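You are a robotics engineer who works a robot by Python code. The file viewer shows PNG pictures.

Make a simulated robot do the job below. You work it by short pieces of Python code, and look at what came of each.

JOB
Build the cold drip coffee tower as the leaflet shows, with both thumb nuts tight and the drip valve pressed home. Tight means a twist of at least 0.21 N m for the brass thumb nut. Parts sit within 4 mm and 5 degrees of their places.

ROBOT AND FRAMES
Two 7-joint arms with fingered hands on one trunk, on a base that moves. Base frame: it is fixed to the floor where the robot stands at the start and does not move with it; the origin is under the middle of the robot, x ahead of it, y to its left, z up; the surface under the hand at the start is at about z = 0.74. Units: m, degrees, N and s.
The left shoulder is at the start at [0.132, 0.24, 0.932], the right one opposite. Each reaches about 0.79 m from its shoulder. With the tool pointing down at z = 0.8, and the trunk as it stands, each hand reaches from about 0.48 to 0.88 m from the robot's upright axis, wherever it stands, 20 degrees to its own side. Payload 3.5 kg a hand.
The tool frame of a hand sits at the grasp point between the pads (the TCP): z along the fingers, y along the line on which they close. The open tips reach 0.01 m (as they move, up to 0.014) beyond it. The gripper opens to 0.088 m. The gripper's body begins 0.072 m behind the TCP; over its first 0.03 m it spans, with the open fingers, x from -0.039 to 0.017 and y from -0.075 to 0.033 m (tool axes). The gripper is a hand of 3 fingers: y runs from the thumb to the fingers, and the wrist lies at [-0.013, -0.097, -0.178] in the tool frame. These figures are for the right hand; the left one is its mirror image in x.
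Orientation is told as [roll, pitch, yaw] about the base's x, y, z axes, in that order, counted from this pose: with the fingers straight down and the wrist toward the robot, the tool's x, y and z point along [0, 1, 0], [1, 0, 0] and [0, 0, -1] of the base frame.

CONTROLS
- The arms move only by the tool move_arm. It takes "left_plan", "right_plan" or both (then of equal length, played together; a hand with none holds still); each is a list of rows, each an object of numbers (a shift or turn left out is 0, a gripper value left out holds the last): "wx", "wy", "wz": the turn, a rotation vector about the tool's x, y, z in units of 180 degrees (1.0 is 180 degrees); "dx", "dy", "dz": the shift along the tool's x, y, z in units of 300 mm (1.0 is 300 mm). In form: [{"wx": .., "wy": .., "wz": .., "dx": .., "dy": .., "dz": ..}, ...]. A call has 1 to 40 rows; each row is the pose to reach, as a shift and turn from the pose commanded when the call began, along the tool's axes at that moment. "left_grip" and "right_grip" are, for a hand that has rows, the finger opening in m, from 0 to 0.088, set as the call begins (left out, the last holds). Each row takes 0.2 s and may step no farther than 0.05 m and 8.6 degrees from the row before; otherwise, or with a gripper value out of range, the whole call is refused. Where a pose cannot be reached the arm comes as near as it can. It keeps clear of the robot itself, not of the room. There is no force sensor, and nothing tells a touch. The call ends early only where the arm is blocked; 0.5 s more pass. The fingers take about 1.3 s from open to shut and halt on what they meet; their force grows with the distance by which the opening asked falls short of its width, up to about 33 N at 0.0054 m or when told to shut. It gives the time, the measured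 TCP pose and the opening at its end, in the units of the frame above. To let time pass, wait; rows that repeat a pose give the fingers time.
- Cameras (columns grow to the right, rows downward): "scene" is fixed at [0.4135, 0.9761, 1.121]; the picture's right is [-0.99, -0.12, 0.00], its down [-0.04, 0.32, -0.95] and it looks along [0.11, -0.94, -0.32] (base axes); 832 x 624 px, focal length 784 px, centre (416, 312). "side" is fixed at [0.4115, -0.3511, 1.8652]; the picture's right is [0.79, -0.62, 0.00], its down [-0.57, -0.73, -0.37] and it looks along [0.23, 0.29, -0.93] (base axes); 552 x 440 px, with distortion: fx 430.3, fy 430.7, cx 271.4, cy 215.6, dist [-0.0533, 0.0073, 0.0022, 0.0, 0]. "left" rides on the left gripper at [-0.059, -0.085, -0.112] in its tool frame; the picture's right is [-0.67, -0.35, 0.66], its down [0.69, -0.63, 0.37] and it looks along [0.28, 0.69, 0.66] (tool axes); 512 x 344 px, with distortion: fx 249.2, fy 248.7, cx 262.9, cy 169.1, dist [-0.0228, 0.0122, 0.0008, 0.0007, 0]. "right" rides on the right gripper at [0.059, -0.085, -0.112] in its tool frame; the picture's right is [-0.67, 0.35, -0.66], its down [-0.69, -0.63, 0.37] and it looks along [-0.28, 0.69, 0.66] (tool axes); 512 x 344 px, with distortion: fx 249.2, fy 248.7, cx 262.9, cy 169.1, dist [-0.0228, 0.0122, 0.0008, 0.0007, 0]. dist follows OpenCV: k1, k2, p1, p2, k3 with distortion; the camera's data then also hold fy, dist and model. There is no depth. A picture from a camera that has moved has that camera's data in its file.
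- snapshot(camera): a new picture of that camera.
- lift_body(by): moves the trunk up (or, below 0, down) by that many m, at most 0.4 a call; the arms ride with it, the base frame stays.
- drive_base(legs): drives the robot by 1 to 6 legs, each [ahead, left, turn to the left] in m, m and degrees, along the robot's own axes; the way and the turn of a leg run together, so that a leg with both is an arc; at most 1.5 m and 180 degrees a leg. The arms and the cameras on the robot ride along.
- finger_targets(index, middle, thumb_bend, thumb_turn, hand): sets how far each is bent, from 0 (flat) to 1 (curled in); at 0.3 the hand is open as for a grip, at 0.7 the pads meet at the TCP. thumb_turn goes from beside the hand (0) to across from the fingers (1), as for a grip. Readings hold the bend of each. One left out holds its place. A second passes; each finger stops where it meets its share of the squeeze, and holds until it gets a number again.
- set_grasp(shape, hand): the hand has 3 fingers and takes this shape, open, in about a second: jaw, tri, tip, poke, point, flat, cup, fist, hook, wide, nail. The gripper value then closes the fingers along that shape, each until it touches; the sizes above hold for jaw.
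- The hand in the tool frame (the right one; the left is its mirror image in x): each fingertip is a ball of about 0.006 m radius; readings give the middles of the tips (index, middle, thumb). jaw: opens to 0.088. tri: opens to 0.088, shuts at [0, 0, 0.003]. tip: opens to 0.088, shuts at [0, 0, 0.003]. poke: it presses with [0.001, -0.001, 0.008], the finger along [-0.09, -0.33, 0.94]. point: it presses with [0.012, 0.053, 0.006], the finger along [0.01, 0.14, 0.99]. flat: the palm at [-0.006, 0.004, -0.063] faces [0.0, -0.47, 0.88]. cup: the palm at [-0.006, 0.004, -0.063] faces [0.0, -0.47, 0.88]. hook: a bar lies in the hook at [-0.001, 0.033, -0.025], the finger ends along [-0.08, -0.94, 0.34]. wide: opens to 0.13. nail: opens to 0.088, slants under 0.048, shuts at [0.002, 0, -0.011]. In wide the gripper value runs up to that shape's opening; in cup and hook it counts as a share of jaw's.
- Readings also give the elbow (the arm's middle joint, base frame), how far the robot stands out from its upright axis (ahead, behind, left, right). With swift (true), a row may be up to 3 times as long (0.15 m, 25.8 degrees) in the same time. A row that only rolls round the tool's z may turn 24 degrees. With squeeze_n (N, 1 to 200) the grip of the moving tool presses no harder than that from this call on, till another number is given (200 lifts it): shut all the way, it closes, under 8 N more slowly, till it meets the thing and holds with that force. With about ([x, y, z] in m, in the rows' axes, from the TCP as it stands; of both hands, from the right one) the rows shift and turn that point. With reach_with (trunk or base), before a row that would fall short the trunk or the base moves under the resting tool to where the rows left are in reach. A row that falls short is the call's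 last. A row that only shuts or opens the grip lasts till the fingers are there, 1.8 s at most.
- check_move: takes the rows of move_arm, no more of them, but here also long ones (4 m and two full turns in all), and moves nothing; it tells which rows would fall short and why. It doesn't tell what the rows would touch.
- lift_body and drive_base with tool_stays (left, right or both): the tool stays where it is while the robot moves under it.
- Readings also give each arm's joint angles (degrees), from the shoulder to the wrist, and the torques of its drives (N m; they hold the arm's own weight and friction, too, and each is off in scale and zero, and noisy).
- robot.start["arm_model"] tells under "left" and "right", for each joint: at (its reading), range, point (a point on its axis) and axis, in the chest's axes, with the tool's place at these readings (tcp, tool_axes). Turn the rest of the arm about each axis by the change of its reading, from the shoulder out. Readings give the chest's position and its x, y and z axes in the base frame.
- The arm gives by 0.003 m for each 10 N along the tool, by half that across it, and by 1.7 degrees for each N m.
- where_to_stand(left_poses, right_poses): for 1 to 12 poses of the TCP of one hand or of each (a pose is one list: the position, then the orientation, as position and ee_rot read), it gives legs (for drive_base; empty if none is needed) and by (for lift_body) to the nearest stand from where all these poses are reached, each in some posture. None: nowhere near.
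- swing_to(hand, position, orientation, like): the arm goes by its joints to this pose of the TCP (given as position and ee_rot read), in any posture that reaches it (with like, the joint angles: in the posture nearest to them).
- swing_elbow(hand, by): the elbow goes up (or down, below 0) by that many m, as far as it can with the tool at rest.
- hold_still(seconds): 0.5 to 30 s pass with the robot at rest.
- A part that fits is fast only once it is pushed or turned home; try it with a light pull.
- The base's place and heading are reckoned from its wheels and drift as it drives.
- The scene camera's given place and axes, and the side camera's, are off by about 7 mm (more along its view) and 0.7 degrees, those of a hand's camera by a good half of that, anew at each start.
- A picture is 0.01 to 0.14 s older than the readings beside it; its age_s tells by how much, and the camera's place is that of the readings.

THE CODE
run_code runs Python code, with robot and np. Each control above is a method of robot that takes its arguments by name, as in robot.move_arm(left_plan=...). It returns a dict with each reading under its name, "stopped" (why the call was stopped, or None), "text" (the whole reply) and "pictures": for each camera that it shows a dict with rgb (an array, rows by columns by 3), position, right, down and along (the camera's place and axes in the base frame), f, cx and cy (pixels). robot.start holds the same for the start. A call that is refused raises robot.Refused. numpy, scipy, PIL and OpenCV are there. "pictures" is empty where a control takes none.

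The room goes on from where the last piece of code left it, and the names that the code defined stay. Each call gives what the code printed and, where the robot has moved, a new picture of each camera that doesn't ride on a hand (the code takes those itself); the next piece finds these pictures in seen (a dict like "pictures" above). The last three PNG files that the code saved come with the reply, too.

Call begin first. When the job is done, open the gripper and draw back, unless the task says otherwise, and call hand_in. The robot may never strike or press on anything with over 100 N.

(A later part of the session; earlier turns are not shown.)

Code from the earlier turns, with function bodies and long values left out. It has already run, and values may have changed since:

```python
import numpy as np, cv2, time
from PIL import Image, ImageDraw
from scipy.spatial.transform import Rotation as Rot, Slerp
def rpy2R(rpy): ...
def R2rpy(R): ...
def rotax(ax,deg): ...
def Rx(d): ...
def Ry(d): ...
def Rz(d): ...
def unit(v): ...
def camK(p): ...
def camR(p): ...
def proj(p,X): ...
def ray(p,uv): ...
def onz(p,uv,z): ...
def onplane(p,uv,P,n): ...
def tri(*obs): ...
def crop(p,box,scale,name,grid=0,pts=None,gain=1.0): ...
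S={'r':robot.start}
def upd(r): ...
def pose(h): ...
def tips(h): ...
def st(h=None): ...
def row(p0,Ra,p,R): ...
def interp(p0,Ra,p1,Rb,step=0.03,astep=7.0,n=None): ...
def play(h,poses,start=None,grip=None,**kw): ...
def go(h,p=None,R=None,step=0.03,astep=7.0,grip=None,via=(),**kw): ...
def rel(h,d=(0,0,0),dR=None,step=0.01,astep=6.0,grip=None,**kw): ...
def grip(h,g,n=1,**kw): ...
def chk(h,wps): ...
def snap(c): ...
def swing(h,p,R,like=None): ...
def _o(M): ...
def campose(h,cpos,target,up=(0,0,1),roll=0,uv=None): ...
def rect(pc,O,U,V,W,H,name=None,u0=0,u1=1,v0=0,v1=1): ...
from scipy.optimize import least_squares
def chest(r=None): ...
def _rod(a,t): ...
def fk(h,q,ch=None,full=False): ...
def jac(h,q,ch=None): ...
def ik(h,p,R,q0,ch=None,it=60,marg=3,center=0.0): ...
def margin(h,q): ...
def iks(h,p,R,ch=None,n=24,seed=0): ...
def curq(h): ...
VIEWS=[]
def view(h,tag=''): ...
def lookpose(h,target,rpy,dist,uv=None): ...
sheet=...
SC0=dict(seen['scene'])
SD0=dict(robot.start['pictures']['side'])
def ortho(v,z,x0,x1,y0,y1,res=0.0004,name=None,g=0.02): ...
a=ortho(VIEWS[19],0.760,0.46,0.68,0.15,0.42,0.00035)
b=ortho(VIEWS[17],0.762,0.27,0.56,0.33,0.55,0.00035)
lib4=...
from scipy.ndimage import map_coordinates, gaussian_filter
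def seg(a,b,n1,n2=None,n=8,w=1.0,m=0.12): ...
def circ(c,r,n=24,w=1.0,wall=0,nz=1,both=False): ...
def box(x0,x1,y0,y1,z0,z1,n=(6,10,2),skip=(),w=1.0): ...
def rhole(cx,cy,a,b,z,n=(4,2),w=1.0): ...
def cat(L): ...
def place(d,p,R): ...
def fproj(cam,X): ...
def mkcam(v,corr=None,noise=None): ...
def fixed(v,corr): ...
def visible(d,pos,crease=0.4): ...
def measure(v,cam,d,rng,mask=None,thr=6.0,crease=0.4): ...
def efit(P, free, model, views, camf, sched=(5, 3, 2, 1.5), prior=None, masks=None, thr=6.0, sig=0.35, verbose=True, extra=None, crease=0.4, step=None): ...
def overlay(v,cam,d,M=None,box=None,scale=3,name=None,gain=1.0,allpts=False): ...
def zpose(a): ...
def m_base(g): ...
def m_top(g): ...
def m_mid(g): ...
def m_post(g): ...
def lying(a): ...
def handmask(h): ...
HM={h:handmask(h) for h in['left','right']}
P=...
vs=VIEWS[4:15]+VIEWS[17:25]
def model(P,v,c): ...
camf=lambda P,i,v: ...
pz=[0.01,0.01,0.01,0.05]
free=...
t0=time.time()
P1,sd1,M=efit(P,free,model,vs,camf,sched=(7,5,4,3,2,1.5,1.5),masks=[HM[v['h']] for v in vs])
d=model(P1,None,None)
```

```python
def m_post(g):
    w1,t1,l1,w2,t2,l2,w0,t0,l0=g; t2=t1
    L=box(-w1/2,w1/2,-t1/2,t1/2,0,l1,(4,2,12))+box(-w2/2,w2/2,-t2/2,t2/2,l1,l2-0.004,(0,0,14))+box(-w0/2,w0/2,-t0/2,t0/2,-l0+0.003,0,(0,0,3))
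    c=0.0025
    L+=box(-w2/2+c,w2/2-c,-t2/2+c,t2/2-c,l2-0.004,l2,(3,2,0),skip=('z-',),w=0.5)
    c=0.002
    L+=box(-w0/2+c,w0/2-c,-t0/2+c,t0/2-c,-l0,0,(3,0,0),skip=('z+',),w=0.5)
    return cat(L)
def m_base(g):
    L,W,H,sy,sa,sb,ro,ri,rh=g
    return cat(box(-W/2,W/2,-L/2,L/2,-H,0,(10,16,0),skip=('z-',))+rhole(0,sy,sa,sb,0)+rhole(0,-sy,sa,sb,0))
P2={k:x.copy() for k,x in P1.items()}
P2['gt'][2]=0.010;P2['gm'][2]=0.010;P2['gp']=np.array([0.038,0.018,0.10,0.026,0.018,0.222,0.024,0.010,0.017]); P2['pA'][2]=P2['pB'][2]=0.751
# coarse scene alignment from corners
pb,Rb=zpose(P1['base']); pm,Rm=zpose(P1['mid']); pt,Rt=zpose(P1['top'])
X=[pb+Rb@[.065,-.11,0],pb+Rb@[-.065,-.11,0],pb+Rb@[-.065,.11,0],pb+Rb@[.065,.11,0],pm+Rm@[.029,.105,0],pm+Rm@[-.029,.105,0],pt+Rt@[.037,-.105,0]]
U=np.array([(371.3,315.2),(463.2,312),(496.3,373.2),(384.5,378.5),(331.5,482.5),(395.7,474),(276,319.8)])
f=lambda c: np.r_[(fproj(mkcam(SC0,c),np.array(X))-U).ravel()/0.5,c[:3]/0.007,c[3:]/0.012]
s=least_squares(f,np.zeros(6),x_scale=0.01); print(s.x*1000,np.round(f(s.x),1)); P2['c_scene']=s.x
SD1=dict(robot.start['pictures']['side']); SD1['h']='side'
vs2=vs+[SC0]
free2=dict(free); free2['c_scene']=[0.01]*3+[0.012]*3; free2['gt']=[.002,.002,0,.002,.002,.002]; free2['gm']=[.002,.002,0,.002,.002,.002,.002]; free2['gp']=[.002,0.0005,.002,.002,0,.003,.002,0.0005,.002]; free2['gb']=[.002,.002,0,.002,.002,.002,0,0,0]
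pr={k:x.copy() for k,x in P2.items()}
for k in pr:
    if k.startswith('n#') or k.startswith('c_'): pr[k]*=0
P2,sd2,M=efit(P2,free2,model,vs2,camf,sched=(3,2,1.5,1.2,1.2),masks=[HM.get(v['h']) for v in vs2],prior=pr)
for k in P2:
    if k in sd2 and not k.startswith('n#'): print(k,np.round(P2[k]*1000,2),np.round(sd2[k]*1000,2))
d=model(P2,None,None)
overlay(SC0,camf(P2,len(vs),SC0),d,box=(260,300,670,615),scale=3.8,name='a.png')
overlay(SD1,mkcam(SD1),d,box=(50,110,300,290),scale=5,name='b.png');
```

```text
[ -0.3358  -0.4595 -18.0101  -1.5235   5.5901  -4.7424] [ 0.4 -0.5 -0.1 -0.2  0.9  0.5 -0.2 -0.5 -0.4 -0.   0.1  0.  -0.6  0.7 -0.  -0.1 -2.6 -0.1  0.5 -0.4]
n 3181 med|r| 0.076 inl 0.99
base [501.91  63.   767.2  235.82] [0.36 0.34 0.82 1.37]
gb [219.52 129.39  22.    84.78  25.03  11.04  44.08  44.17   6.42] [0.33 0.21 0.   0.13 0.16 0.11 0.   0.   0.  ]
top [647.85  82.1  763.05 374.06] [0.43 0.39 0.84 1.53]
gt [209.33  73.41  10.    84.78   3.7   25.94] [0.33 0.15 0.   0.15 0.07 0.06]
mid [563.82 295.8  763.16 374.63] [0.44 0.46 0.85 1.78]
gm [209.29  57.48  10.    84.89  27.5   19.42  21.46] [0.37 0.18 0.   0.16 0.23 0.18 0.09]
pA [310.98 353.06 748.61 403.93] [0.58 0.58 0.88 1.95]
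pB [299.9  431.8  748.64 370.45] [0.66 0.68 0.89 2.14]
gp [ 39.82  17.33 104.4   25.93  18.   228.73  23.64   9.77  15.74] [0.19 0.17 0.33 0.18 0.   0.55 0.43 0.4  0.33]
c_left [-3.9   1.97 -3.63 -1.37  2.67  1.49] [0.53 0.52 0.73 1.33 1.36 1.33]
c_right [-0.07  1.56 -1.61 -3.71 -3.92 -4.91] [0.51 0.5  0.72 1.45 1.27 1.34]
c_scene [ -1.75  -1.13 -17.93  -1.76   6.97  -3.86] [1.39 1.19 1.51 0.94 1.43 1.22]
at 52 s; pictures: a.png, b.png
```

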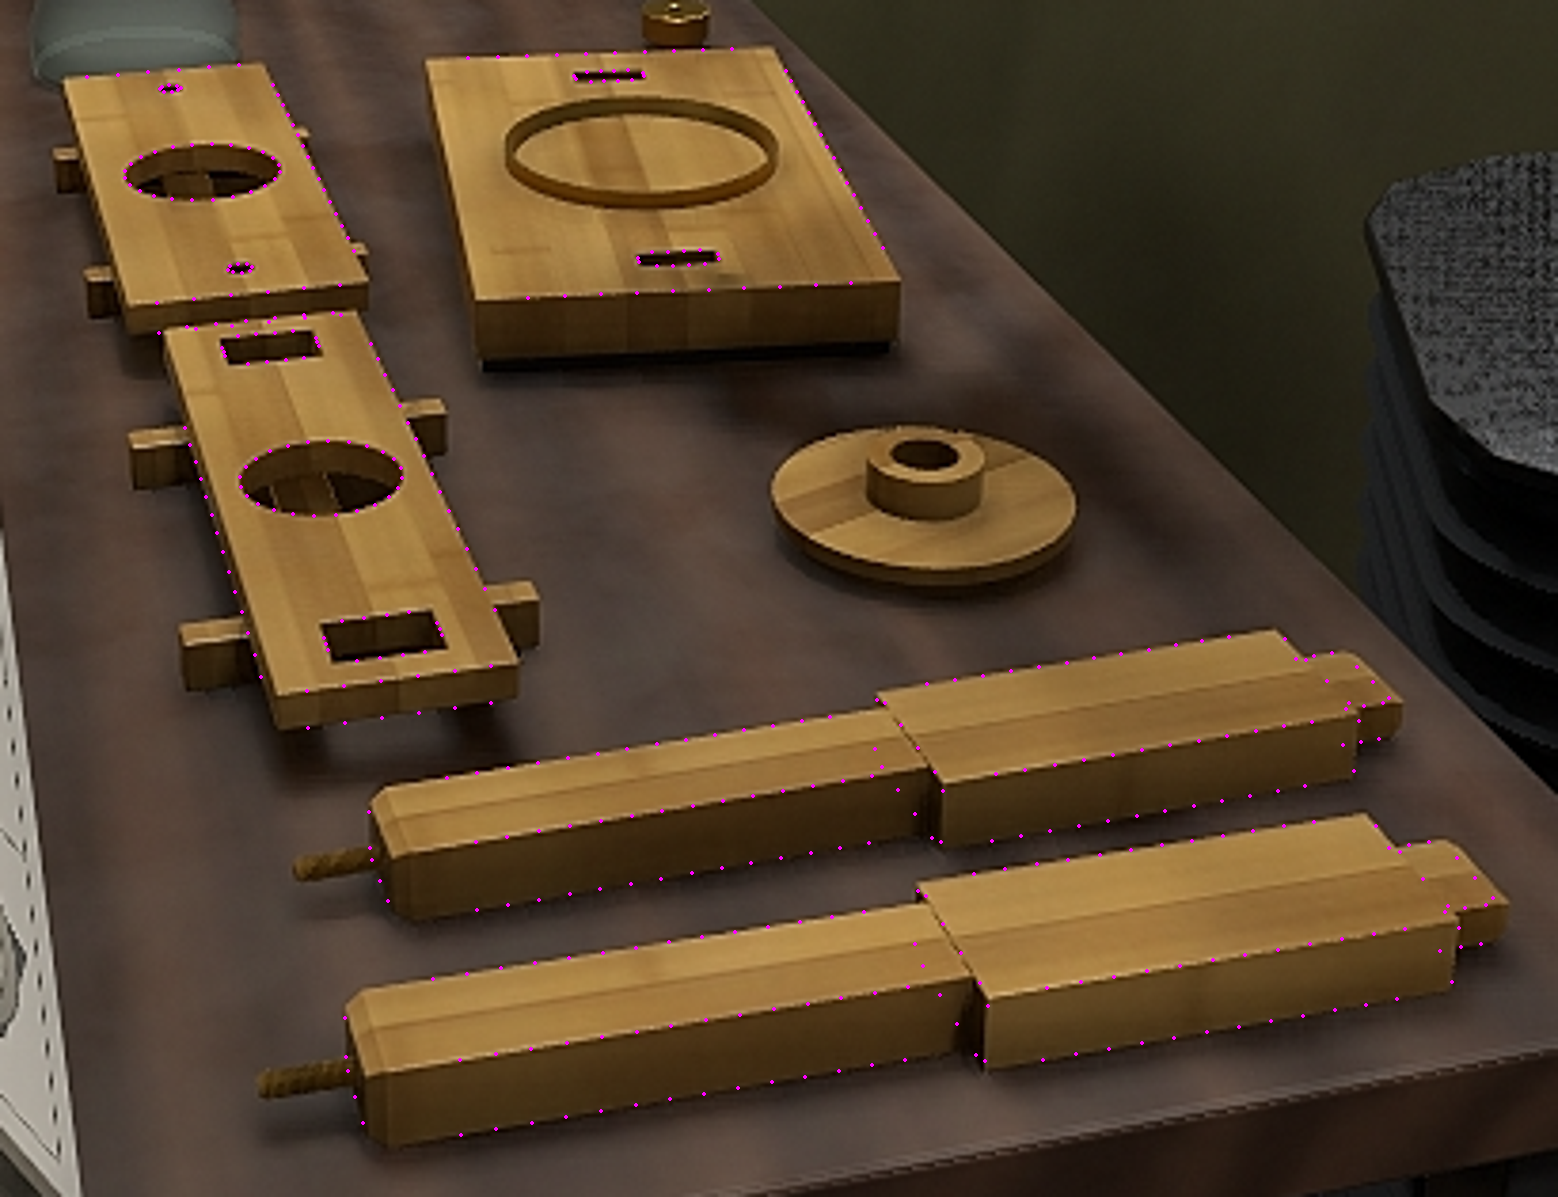

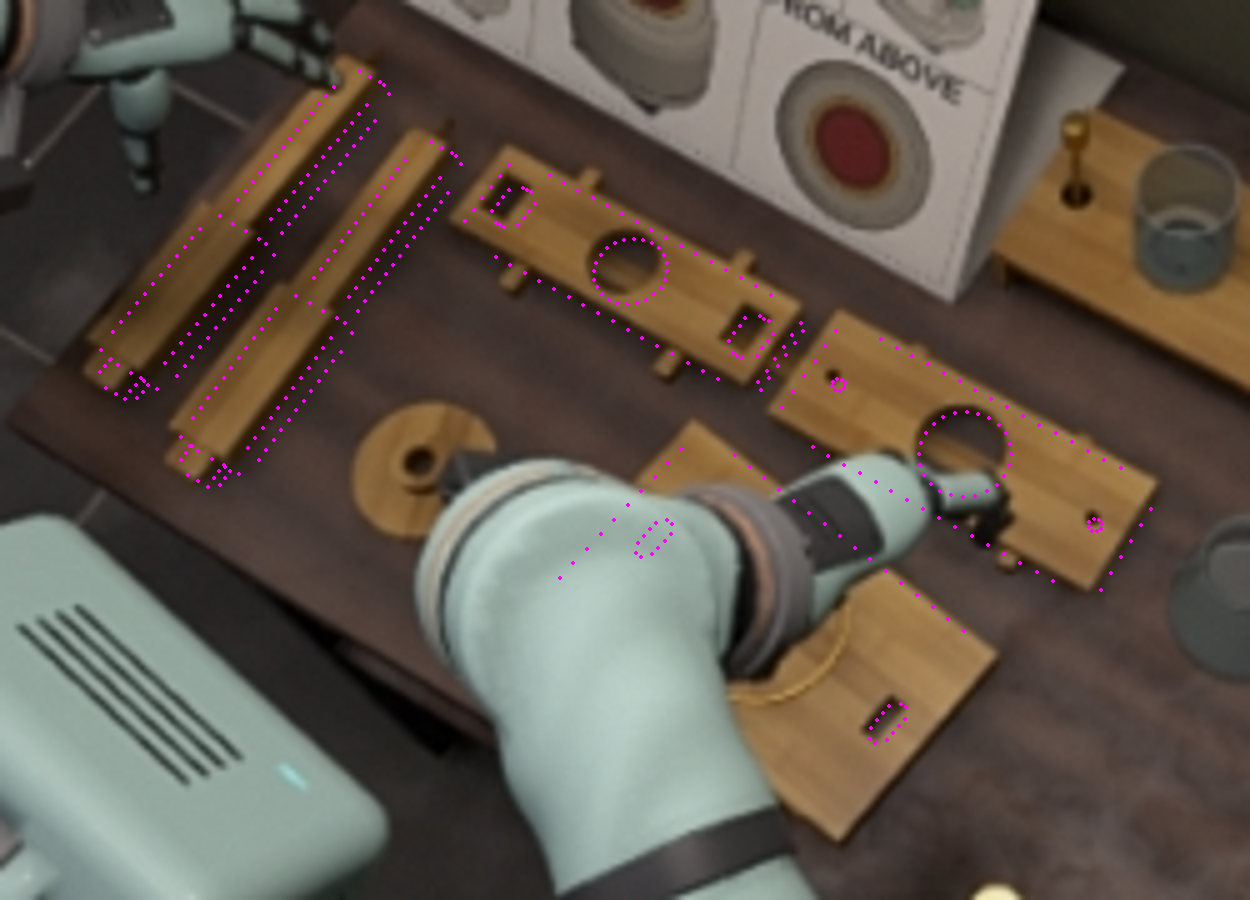

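```python
SD2=dict(snap('side')); SD2['h']='side'
P3={k:x.copy() for k,x in P2.items() if not k.startswith('n#')}
P3['c_side']=np.array([0,0,0,0,0.005,0.])
camg=lambda P,i,v: mkcam(v,P['c_'+v['h']],P.get(f'n#{i}'))
X=[pb+Rb@[.065,-.11,0],pb+Rb@[-.065,-.11,0],pb+Rb@[.065,.11,0],pm+Rm@[.029,.105,0],pm+Rm@[-.029,.105,0],pt+Rt@[.037,-.105,0]]
U=np.array([(997,657),(838,841),(693,420),(508,145),(450,217),(1156,483)])/5-0.5+[50,110]
f=lambda c: np.r_[(fproj(mkcam(SD1,c),np.array(X))-U).ravel()/0.5,c[:3]/0.01,c[3:]/0.012]
s=least_squares(f,np.zeros(6),x_scale=0.01); P3['c_side']=s.x
pr={k:x.copy() for k,x in P3.items()}; pr['c_side']*=0
P3,sd3,M=efit(P3,dict(c_side=[0.01,0.01,0.02]+[0.012]*3),model,[SD1,SD2],camg,sched=(2,1.5,1,1),prior=pr)
print(P3['c_side']*1000,sd3['c_side']*1000)
CORR={h:P3['c_'+h] for h in['left','right','scene','side']}
def fx(v): return fixed(v,CORR[v['h']])
def see(c,tag=''):
    if c in('left','right'): return fx(view(c,tag))
    v=dict(snap(c)); v['h']=c; return fx(v)
VF=[fx(v) for v in VIEWS]; SCF=fx(SC0); SDF=fx(SD1)
crop(VF[3],(20,90,140,200),7,None,grid=10,gain=1.4).save('t1.png')
sheet([crop(VF[3],(20,90,140,200),6,None,grid=10,gain=1.4),crop(VF[14],(110,100,230,210),6,None,grid=10,gain=1.4)],'a.png')
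sheet([crop(VF[13],(20,30,290,200),3,None,grid=20,gain=1.4),crop(VF[12],(0,40,270,210),3,None,grid=20,gain=1.4)],'b.png')
```

```text
n 689 med|r| 0.125 inl 0.87
[-1.4758 -0.7682  9.0833 -4.3066  2.7089 -0.9568] [3.4906 3.6715 2.5837 3.083  3.0537 0.9109]
at 52 s; pictures: t1.png, a.png, b.png
```

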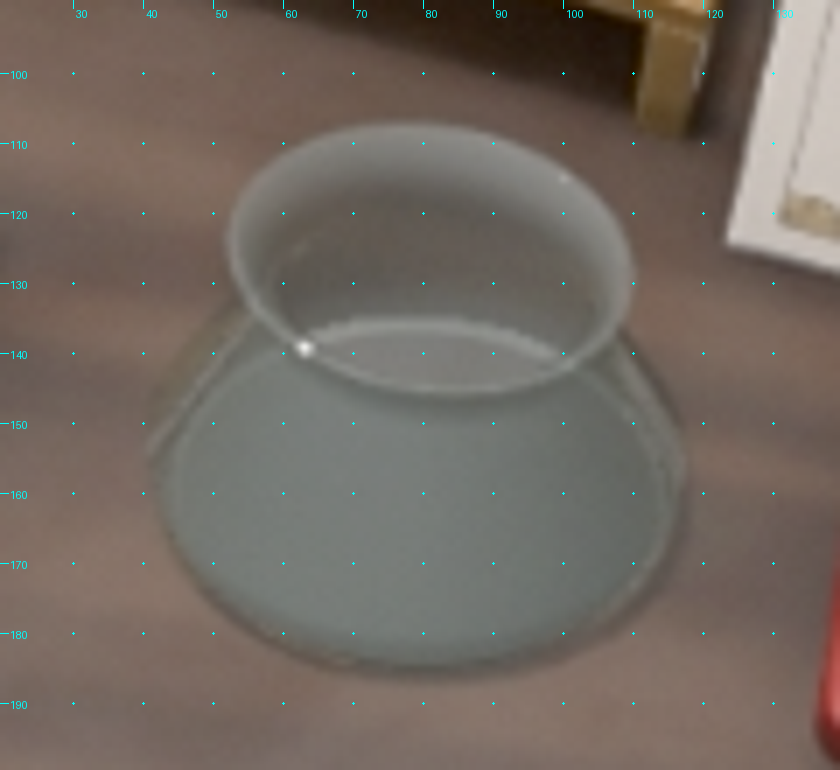

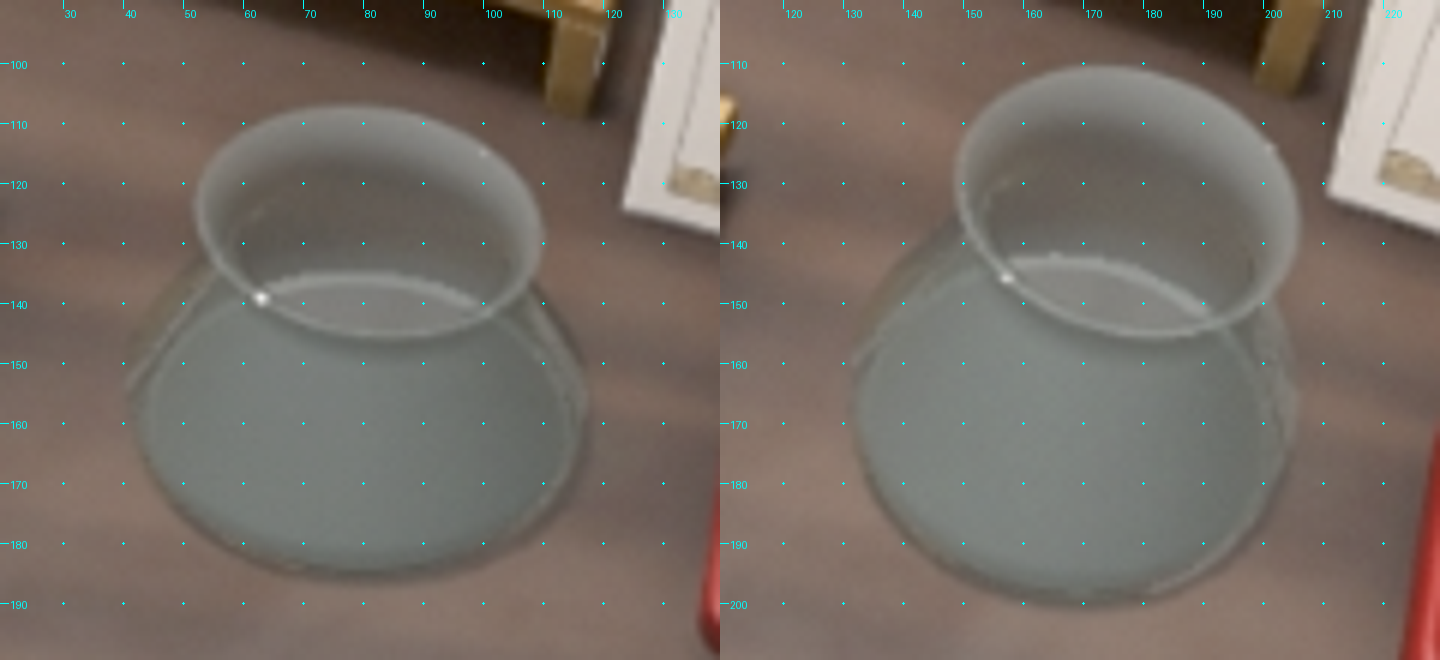

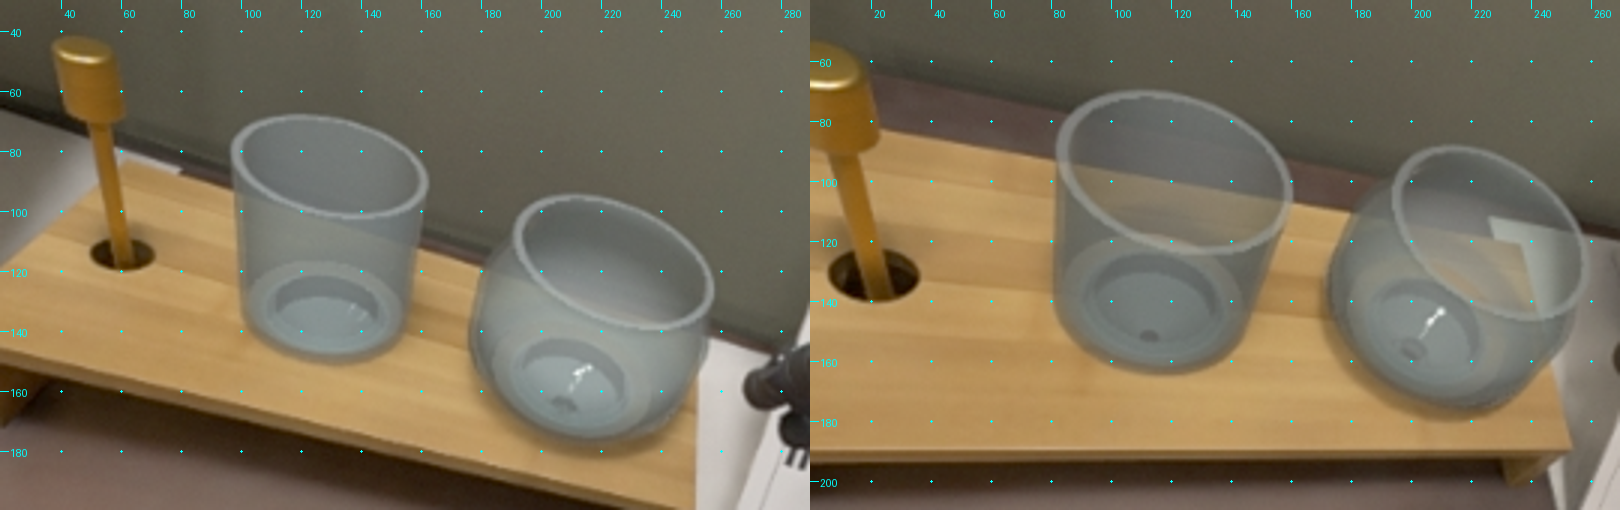

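```python
cam0=lambda P,i,v: mkcam(v,None,P.get(f'n#{i}'))
def fitcirc(obs,x0):
    # obs: list of (view, list of uv on the circle); horizontal circle x,y,z,r
    def f(a):
        out=[]
        for v,U in obs:
            X=onz(v,np.array(U,float),a[2]); out+=list(np.linalg.norm(X[:,:2]-a[:2],axis=1)-a[3])
        return np.array(out)*1000
    s=least_squares(f,x0,x_scale=0.01); return s.x,np.round(np.abs(s.fun).max(),2)
def c2(box,scale,pts,ox=0): return [((x-ox)/scale-0.5+box[0],y/scale-0.5+box[1]) for x,y in pts]
car,e=fitcirc([(VF[3],c2((20,90),7,[(227,235),(410,123),(634,270),(455,397),(300,145),(560,372)])),(VF[14],c2((110,100),6,[(954,182),(1110,66),(1300,215),(1160,338)],720)),(SCF,c2((250,230),4.5,[(112,172),(280,165),(196,143),(196,194)]))],[0.71,-0.085,0.82,0.027]); print('carafe rim',car,e)
carb,e=fitcirc([(VF[3],c2((20,90),7,[(160,500),(420,682),(682,490),(250,630),(600,620)])),(VF[14],c2((110,100),6,[(852,400),(1070,607),(1290,440)],720))],[0.71,-0.085,0.745,0.04]); print('carafe bottom',carb,e)
cup,e=fitcirc([(VF[13],c2((20,30),3,[(231,153),(305,114),(429,183),(360,219)])),(VF[12],c2((0,40),3,[(1056,155),(1150,90),(1292,195),(1205,255)],810))],[0.81,0.05,0.83,0.03]); print('cup rim',cup,e)
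glo,e=fitcirc([(VF[13],c2((20,30),3,[(513,238),(580,195),(714,285),(650,330)])),(VF[12],c2((0,40),3,[(1392,197),(1455,146),(1589,265),(1530,319)],810))],[0.84,-0.03,0.83,0.03]); print('globe rim',glo,e)
print('valve top',tri((VF[13],c2((20,30),3,[(83,48)])[0]),(SDF,(1075/5+50-.5,122/5+110-.5))))
print('valve hole',tri((VF[13],c2((20,30),3,[(122,254)])[0]),(VF[12],c2((0,40),3,[(874,275)],810)[0]),(SDF,(1076/5+50-.5,195/5+110-.5))))
# carafe profile from the scene picture
n=unit(np.r_[(car[:2]-SCF['position'][:2]),0])
for x,y in [(112,172),(280,165),(127,205),(268,205),(100,290),(300,290),(80,365),(330,362),(83,400)]:
    X=onplane(SCF,c2((250,230),4.5,[(x,y)])[0],car[:3],n); print((x,y),np.round(np.linalg.norm(X[:2]-car[:2])*1000,1),np.round(X[2],4))
```

```text
carafe rim [ 0.7157 -0.0837  0.8173  0.0276] 3.32
carafe bottom [ 0.7148 -0.085   0.7466  0.0408] 1.53
cup rim [0.8143 0.0938 0.8496 0.0289] 0.76
globe rim [0.8498 0.0032 0.8495 0.0377] 0.75
valve top (array([0.7894, 0.1592, 0.8603]), [0.1, 0.0])
valve hole (array([0.789 , 0.1593, 0.7831]), [0.4, 0.5, 0.1])
(112, 172) 26.6 0.817
(280, 165) 27.4 0.8172
(127, 205) 22.4 0.8057
(268, 205) 23.0 0.8038
(100, 290) 32.5 0.7772
(300, 290) 32.3 0.7743
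(80, 365) 40.3 0.7517
(330, 362) 41.3 0.7488
(83, 400) 40.0 0.7395
at 52 s; pictures: none, as the robot has not moved
```

```python
BASE=zpose(P2['base']); BY=np.degrees(P2['base'][3])
go('left',[0.42,0.42,0.98],rpy2R([0,10,20]),via=[(np.array([0.44,0.2,0.96]),None)])
Rg=rpy2R([0,0,-10]); C=np.array([0.7157,-0.0840,0.803]); off=Rg@np.array([0.002,0,-0.002])
wps=[(C+off+[0,0,0.08],Rg),(C+off,Rg),(C+off+[0,0,0.08],Rg),(BASE[0]+off+[0,0,0.12],Rg),(BASE[0]+off+[0,0,0.063],Rg)]
txt=chk('right',wps); print(txt)
if 'every row' in txt:
    go('right',C+off+[0,0,0.055],Rg,via=[(C+off+[-0.02,-0.03,0.13],Rg)],grip=0.078); st('right')
    v=see('right'); 
    def m_car(P,v,c): return cat([circ(P['a'][:3],P['a'][3],40,both=True)])
    Q,sdq,M=efit(dict(a=car),dict(a=[0.003,0.003,0.002,0.001]),m_car,[v,VF[3],VF[14]],cam0,sched=(3,2,1.5),masks=[HM['right']]*3,thr=3); print(Q,sdq)
    overlay(v,mkcam(v),m_car(Q,0,0),box=(0,0,512,344),scale=2.5,name='a.png')
```

```text
off by [ 2.7  1.4 -1.9] mm 0.5 deg
every row is in reach
right fingertips at the last pose, as now bent (base frame): [[0.551, 0.061, 0.829], [0.55, 0.047, 0.828], [0.453, 0.073, 0.83]]
right p [0.7161, -0.0822, 0.8597] rpy [0.0, 0.3, -10.0] gap 0.0788 jaw bend [0.35, 0.35, 0.33, 0.98] 
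   q [129.0, 48.0, -90.4, 79.6, -130.7, 87.6, -132.0] tq [14.61, 4.08, 5.6, -1.65, -0.31, -0.21, 0.08] elb [0.4375, -0.3035, 1.0511]
   t 58.6 base [-0.0024, -0.0062, -0.2] chest [0.1007, 0.0009, 0.9466]
n 109 med|r| 0.344 inl 0.67
{'a': array([ 0.7146, -0.0841,  0.8182,  0.0267])} {'a': array([0.0002, 0.0001, 0.0003, 0.0001])}
at 59 s; pictures: scene, side, a.png
```

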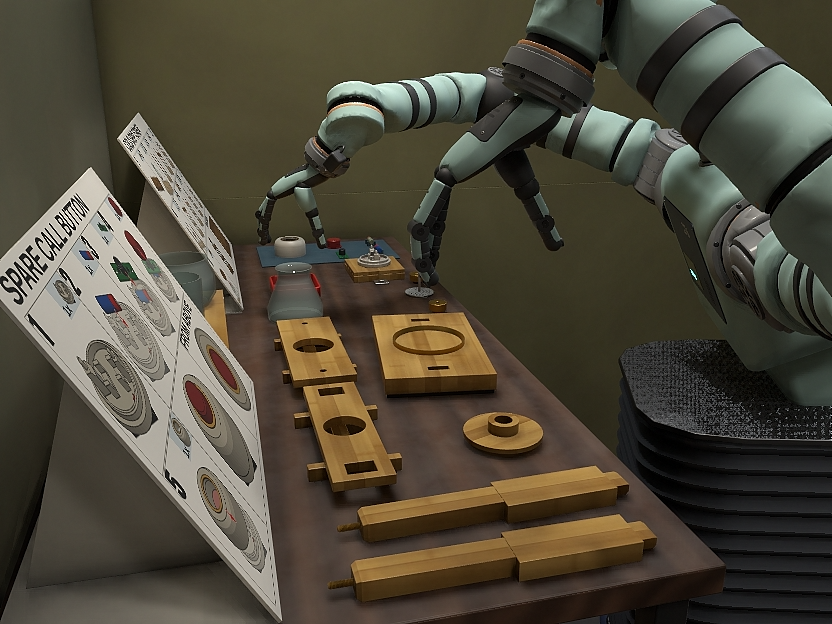

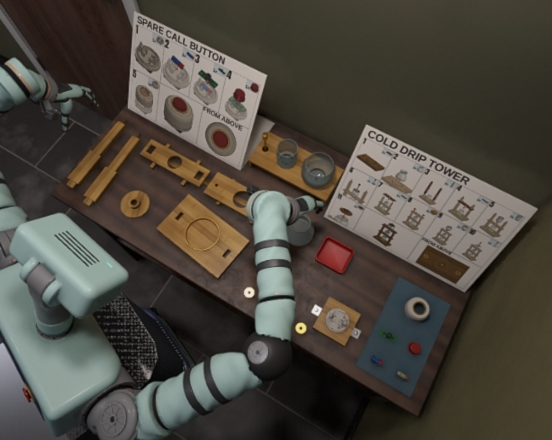

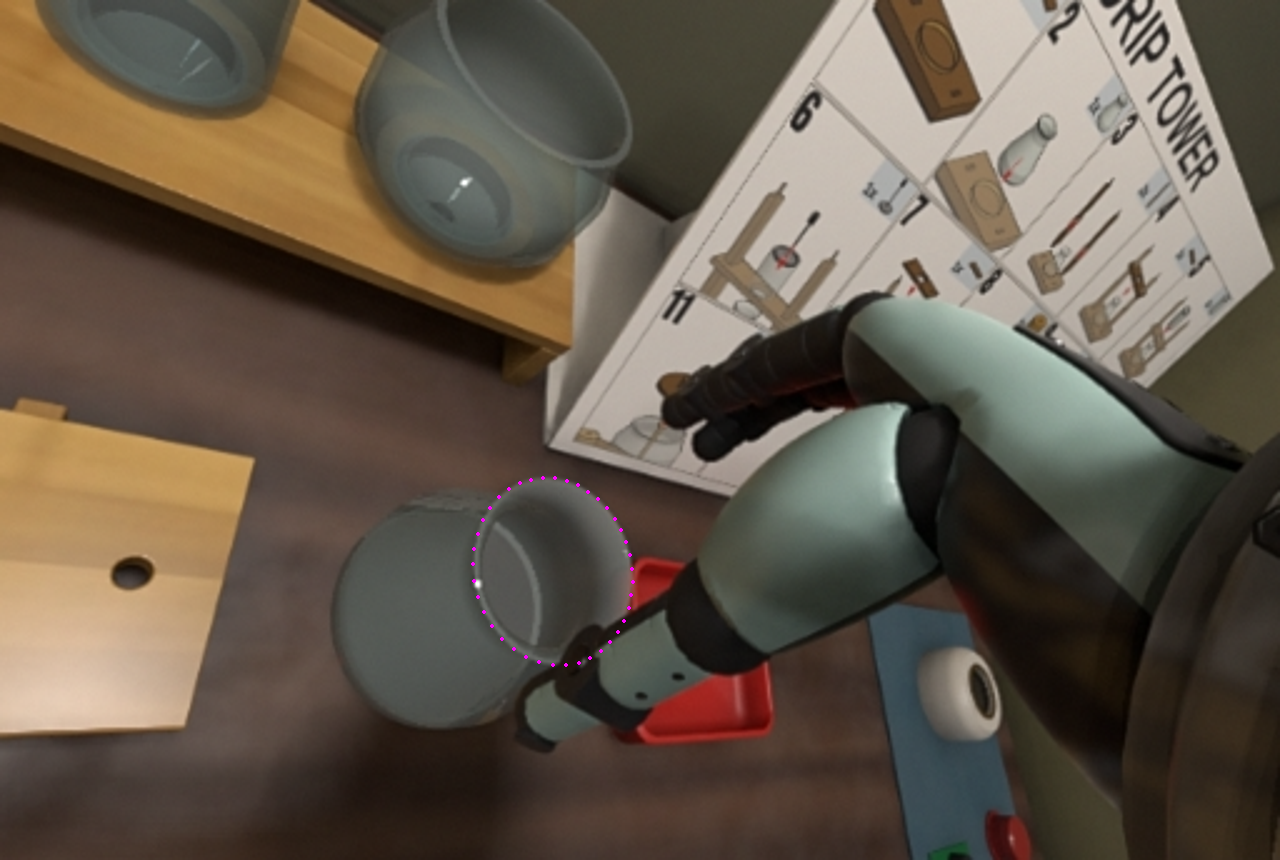

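```python
C=np.array([0.7148,-0.0842,0.8035])
go('right',C+off,Rg,step=0.012); st('right')
grip('right',0.0,squeeze_n=14); st('right'); print(S['r']['right_fingertips'])
v=see('right'); sc=see('scene')
sheet([crop(v,None,1.8,None),crop(sc,(230,190,370,330),4.4,None,gain=1.4)],'a.png')
```

```text
off by [0.4527 0.4304 3.6   ] mm 0.2 deg
right p [0.7156, -0.0818, 0.8091] rpy [-0.1, -0.2, -9.9] gap 0.0789 jaw bend [0.35, 0.35, 0.33, 0.98] 
   q [124.2, 47.8, -91.6, 82.9, -134.6, 83.7, -125.4] tq [15.59, 4.39, 5.53, -1.47, -0.32, -0.06, 0.09] elb [0.443, -0.3098, 1.0267]
   t 60.9 base [-0.0024, -0.0062, -0.2] chest [0.1009, 0.001, 0.9465]
right p [0.7146, -0.0825, 0.8054] rpy [-0.1, -0.1, -9.9] gap 0.0 jaw bend [0.71, 0.72, 0.7, 1.0] 
   q [123.9, 47.6, -91.7, 82.6, -134.7, 83.3, -125.3] tq [14.91, 4.58, 5.58, -1.16, -0.37, -0.2, 0.09] elb [0.4441, -0.3097, 1.0202]
   t 65.2 base [-0.0024, -0.0062, -0.2] chest [0.101, 0.001, 0.9465]
[[0.0079, -0.0005, 0.0033], [-0.0098, -0.0004, 0.0024], [0.0002, 0.0007, 0.0012]]
at 65 s; pictures: scene, side, a.png
```

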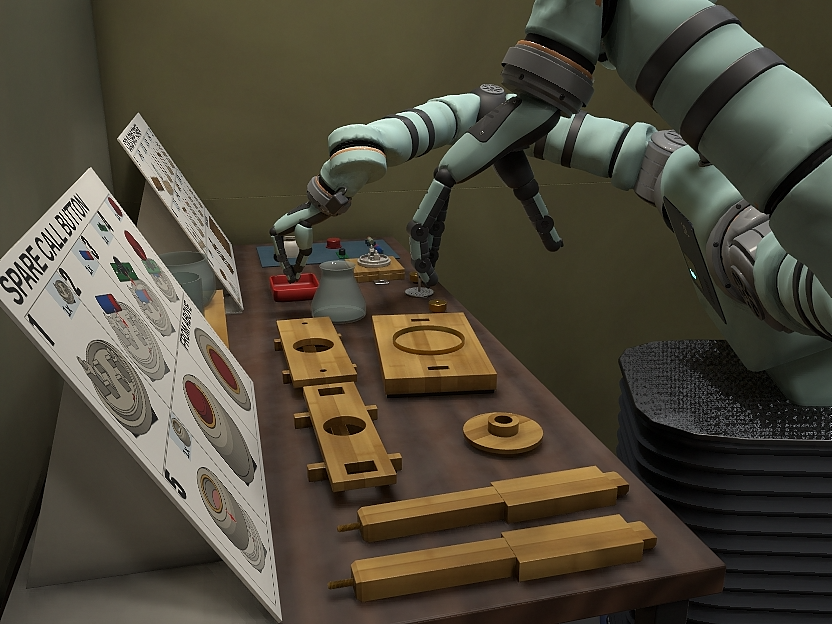

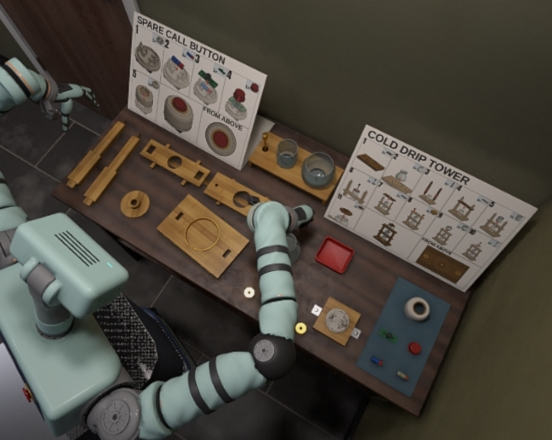

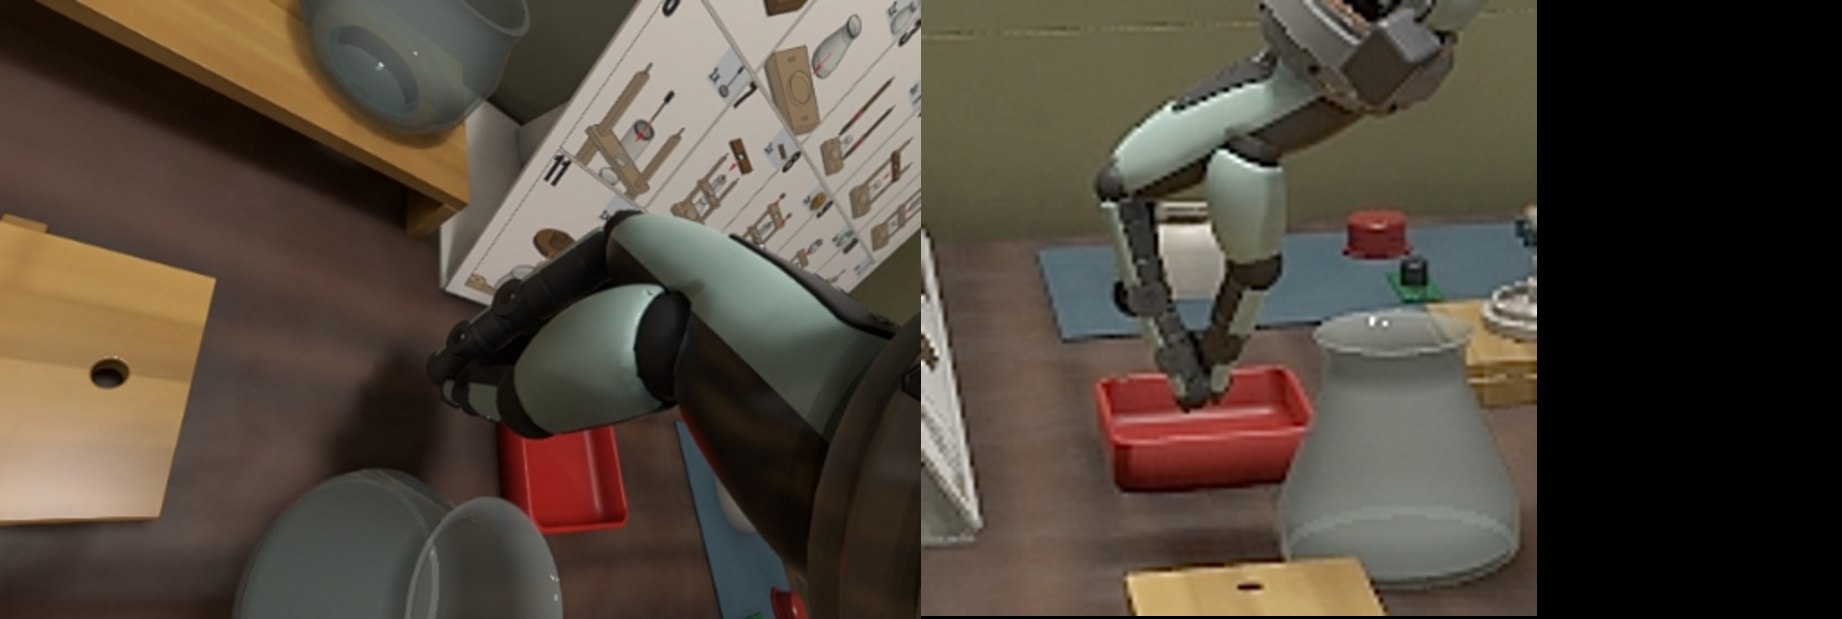

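```python
rel('right',[0.005,0,0.11],step=0.02)
go('right',[0.66,-0.10,0.95],rpy2R([0,0,0]))
ims=[]
for g in [0.088,0.07,0.055,0.04,0.026,0.012]:
    grip('right',g,n=3,squeeze_n=200); r=S['r']; print(g,r['right_finger_gap'],r['right_bend'],r['right_fingertips'])
    sc=see('scene'); u=proj(sc,pose('right')[0])[0]
    ims.append(crop(sc,(u[0]-50,u[1]-75,u[0]+55,u[1]+15),5,None,gain=1.6,pts=proj(sc,tips('right'))))
sheet(ims,'a.png',3)
grip('right',0.088,n=3)
v=see('right'); crop(v,None,2,'b.png',grid=20);
```

```text
0.088 0.0822 [0.31, 0.3, 0.34, 0.97] [[0.0046, 0.0492, 0.0028], [-0.0087, 0.0507, 0.0032], [-0.0003, -0.0501, 0.0016]]
0.07 0.0674 [0.38, 0.38, 0.4, 0.99] [[0.0053, 0.0405, 0.0033], [-0.008, 0.0413, 0.0034], [0.0003, -0.0414, 0.0028]]
0.055 0.0535 [0.45, 0.45, 0.46, 1.0] [[0.0044, 0.0329, 0.0028], [-0.0087, 0.0339, 0.003], [0.0003, -0.0339, 0.0022]]
0.04 0.0377 [0.52, 0.52, 0.53, 1.0] [[0.0051, 0.0247, 0.0042], [-0.0097, 0.0255, 0.0045], [0.0001, -0.0254, 0.0032]]
0.026 0.0261 [0.58, 0.58, 0.58, 1.0] [[0.0048, 0.0189, 0.0043], [-0.0082, 0.0188, 0.0036], [-0.0002, -0.0186, 0.002]]
0.012 0.0117 [0.65, 0.65, 0.65, 1.0] [[0.0048, 0.0114, 0.0034], [-0.0087, 0.0116, 0.0029], [-0.0001, -0.0122, 0.0022]]
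at 89 s; pictures: scene, side, a.png, b.png
```

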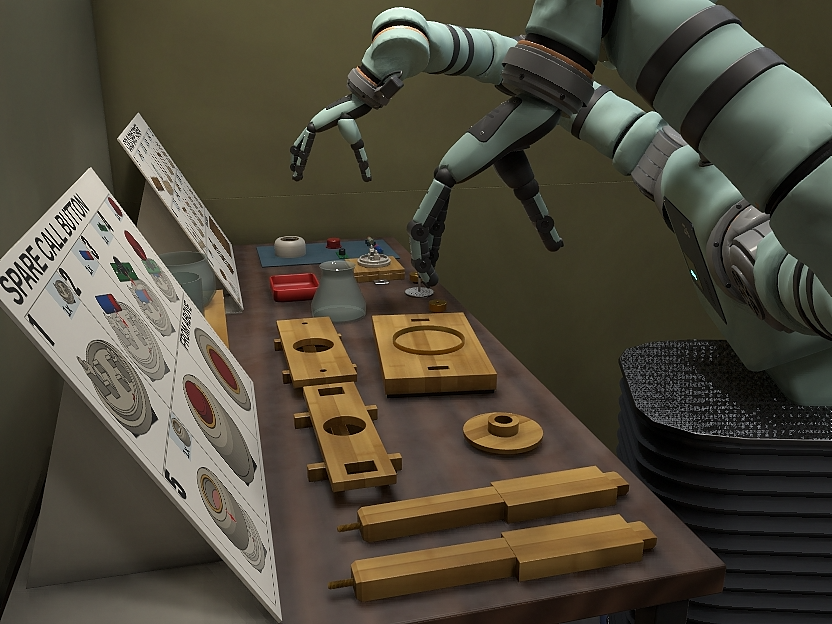

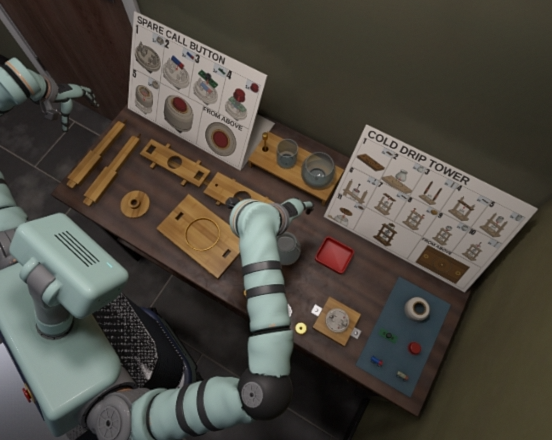

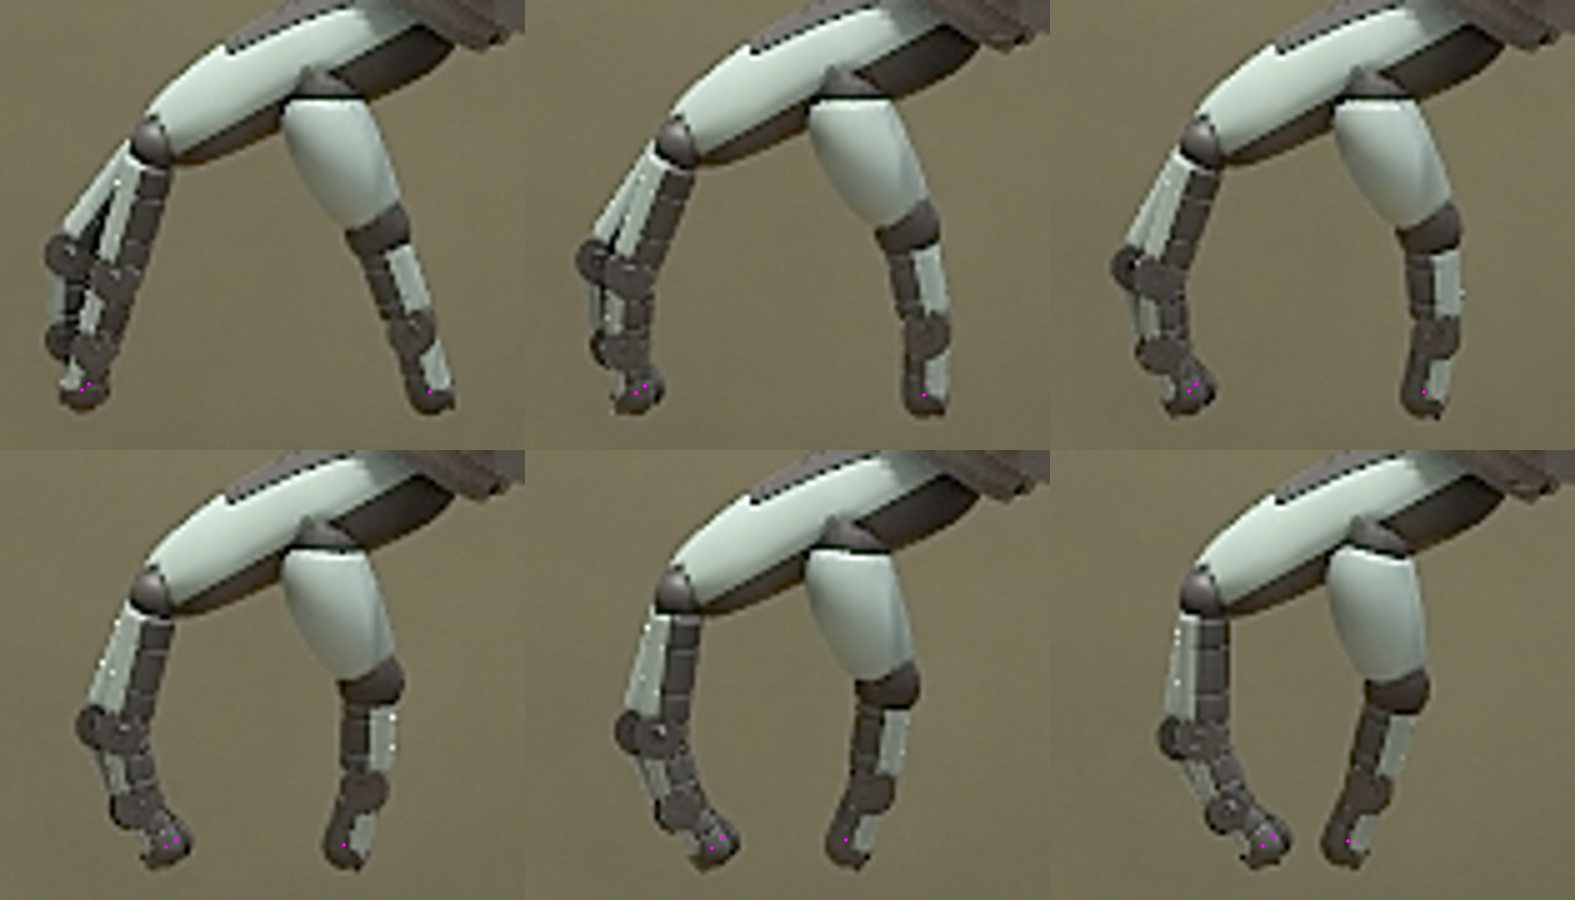

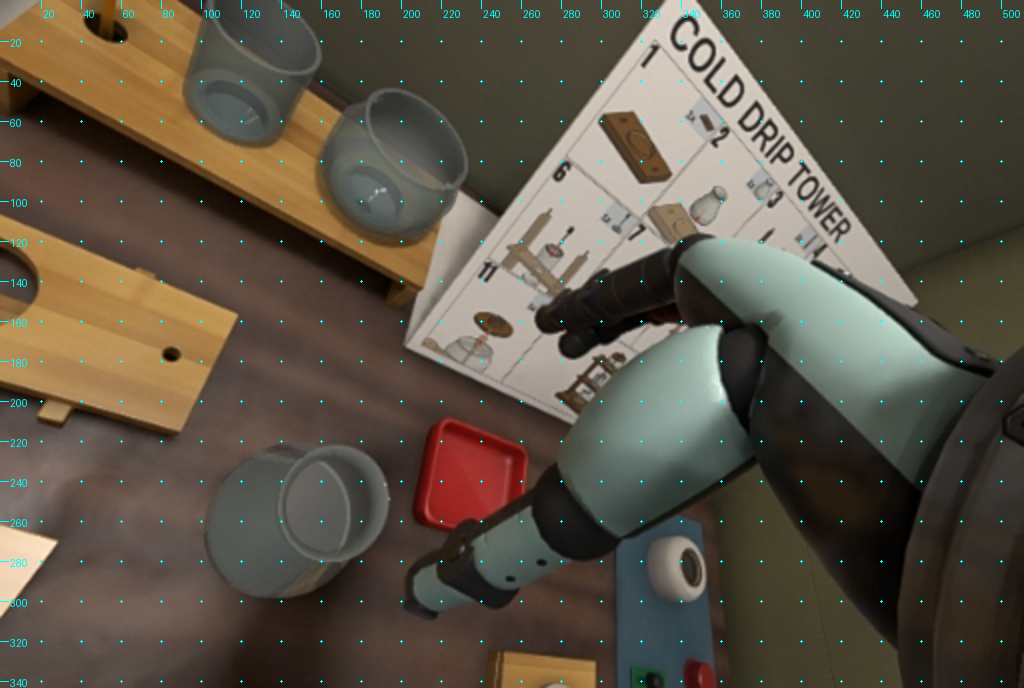

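```python
upd(robot.hold_still(seconds=3)); t0=S['r']['t']
v1=see('right'); time.sleep(1); v2=see('right'); upd(robot.hold_still(seconds=0.5)); print('dt',S['r']['t']-t0)
go('right',[0.60,-0.15,0.90],rpy2R([12,5,-10])); v3=see('right')
c0,e=fitcirc([(v1,[(139,250),(165,222),(194,250),(166,280)])],[0.65,-0.1,0.818,0.027]); X=onz(v1,(166.5,250.5),0.818); print(X)
Q,sdq,M=efit(dict(a=[X[0],X[1],0.818,0.0267]),dict(a=[0.003,0.003,0.001,0.0003]),m_car,[v1,v2,v3],cam0,sched=(4,3,2,1.5),masks=[HM['right']]*3,thr=3); print(Q,sdq)
sc=see('scene')
sheet([overlay(v,mkcam(v),m_car(Q,0,0),scale=5,gain=1.4) for v in(v1,v3)]+[overlay(sc,mkcam(sc),m_car(Q,0,0),box=(295,245,385,335),scale=8,gain=1.6)],'a.png')
```

```text
dt 3.200000000000003
[ 0.6521 -0.1014  0.818 ]
n 120 med|r| 0.122 inl 1.0
{'a': array([ 0.6535, -0.1027,  0.8176,  0.0269])} {'a': array([0.0002, 0.0001, 0.0005, 0.0001])}
at 100 s; pictures: scene, side
```

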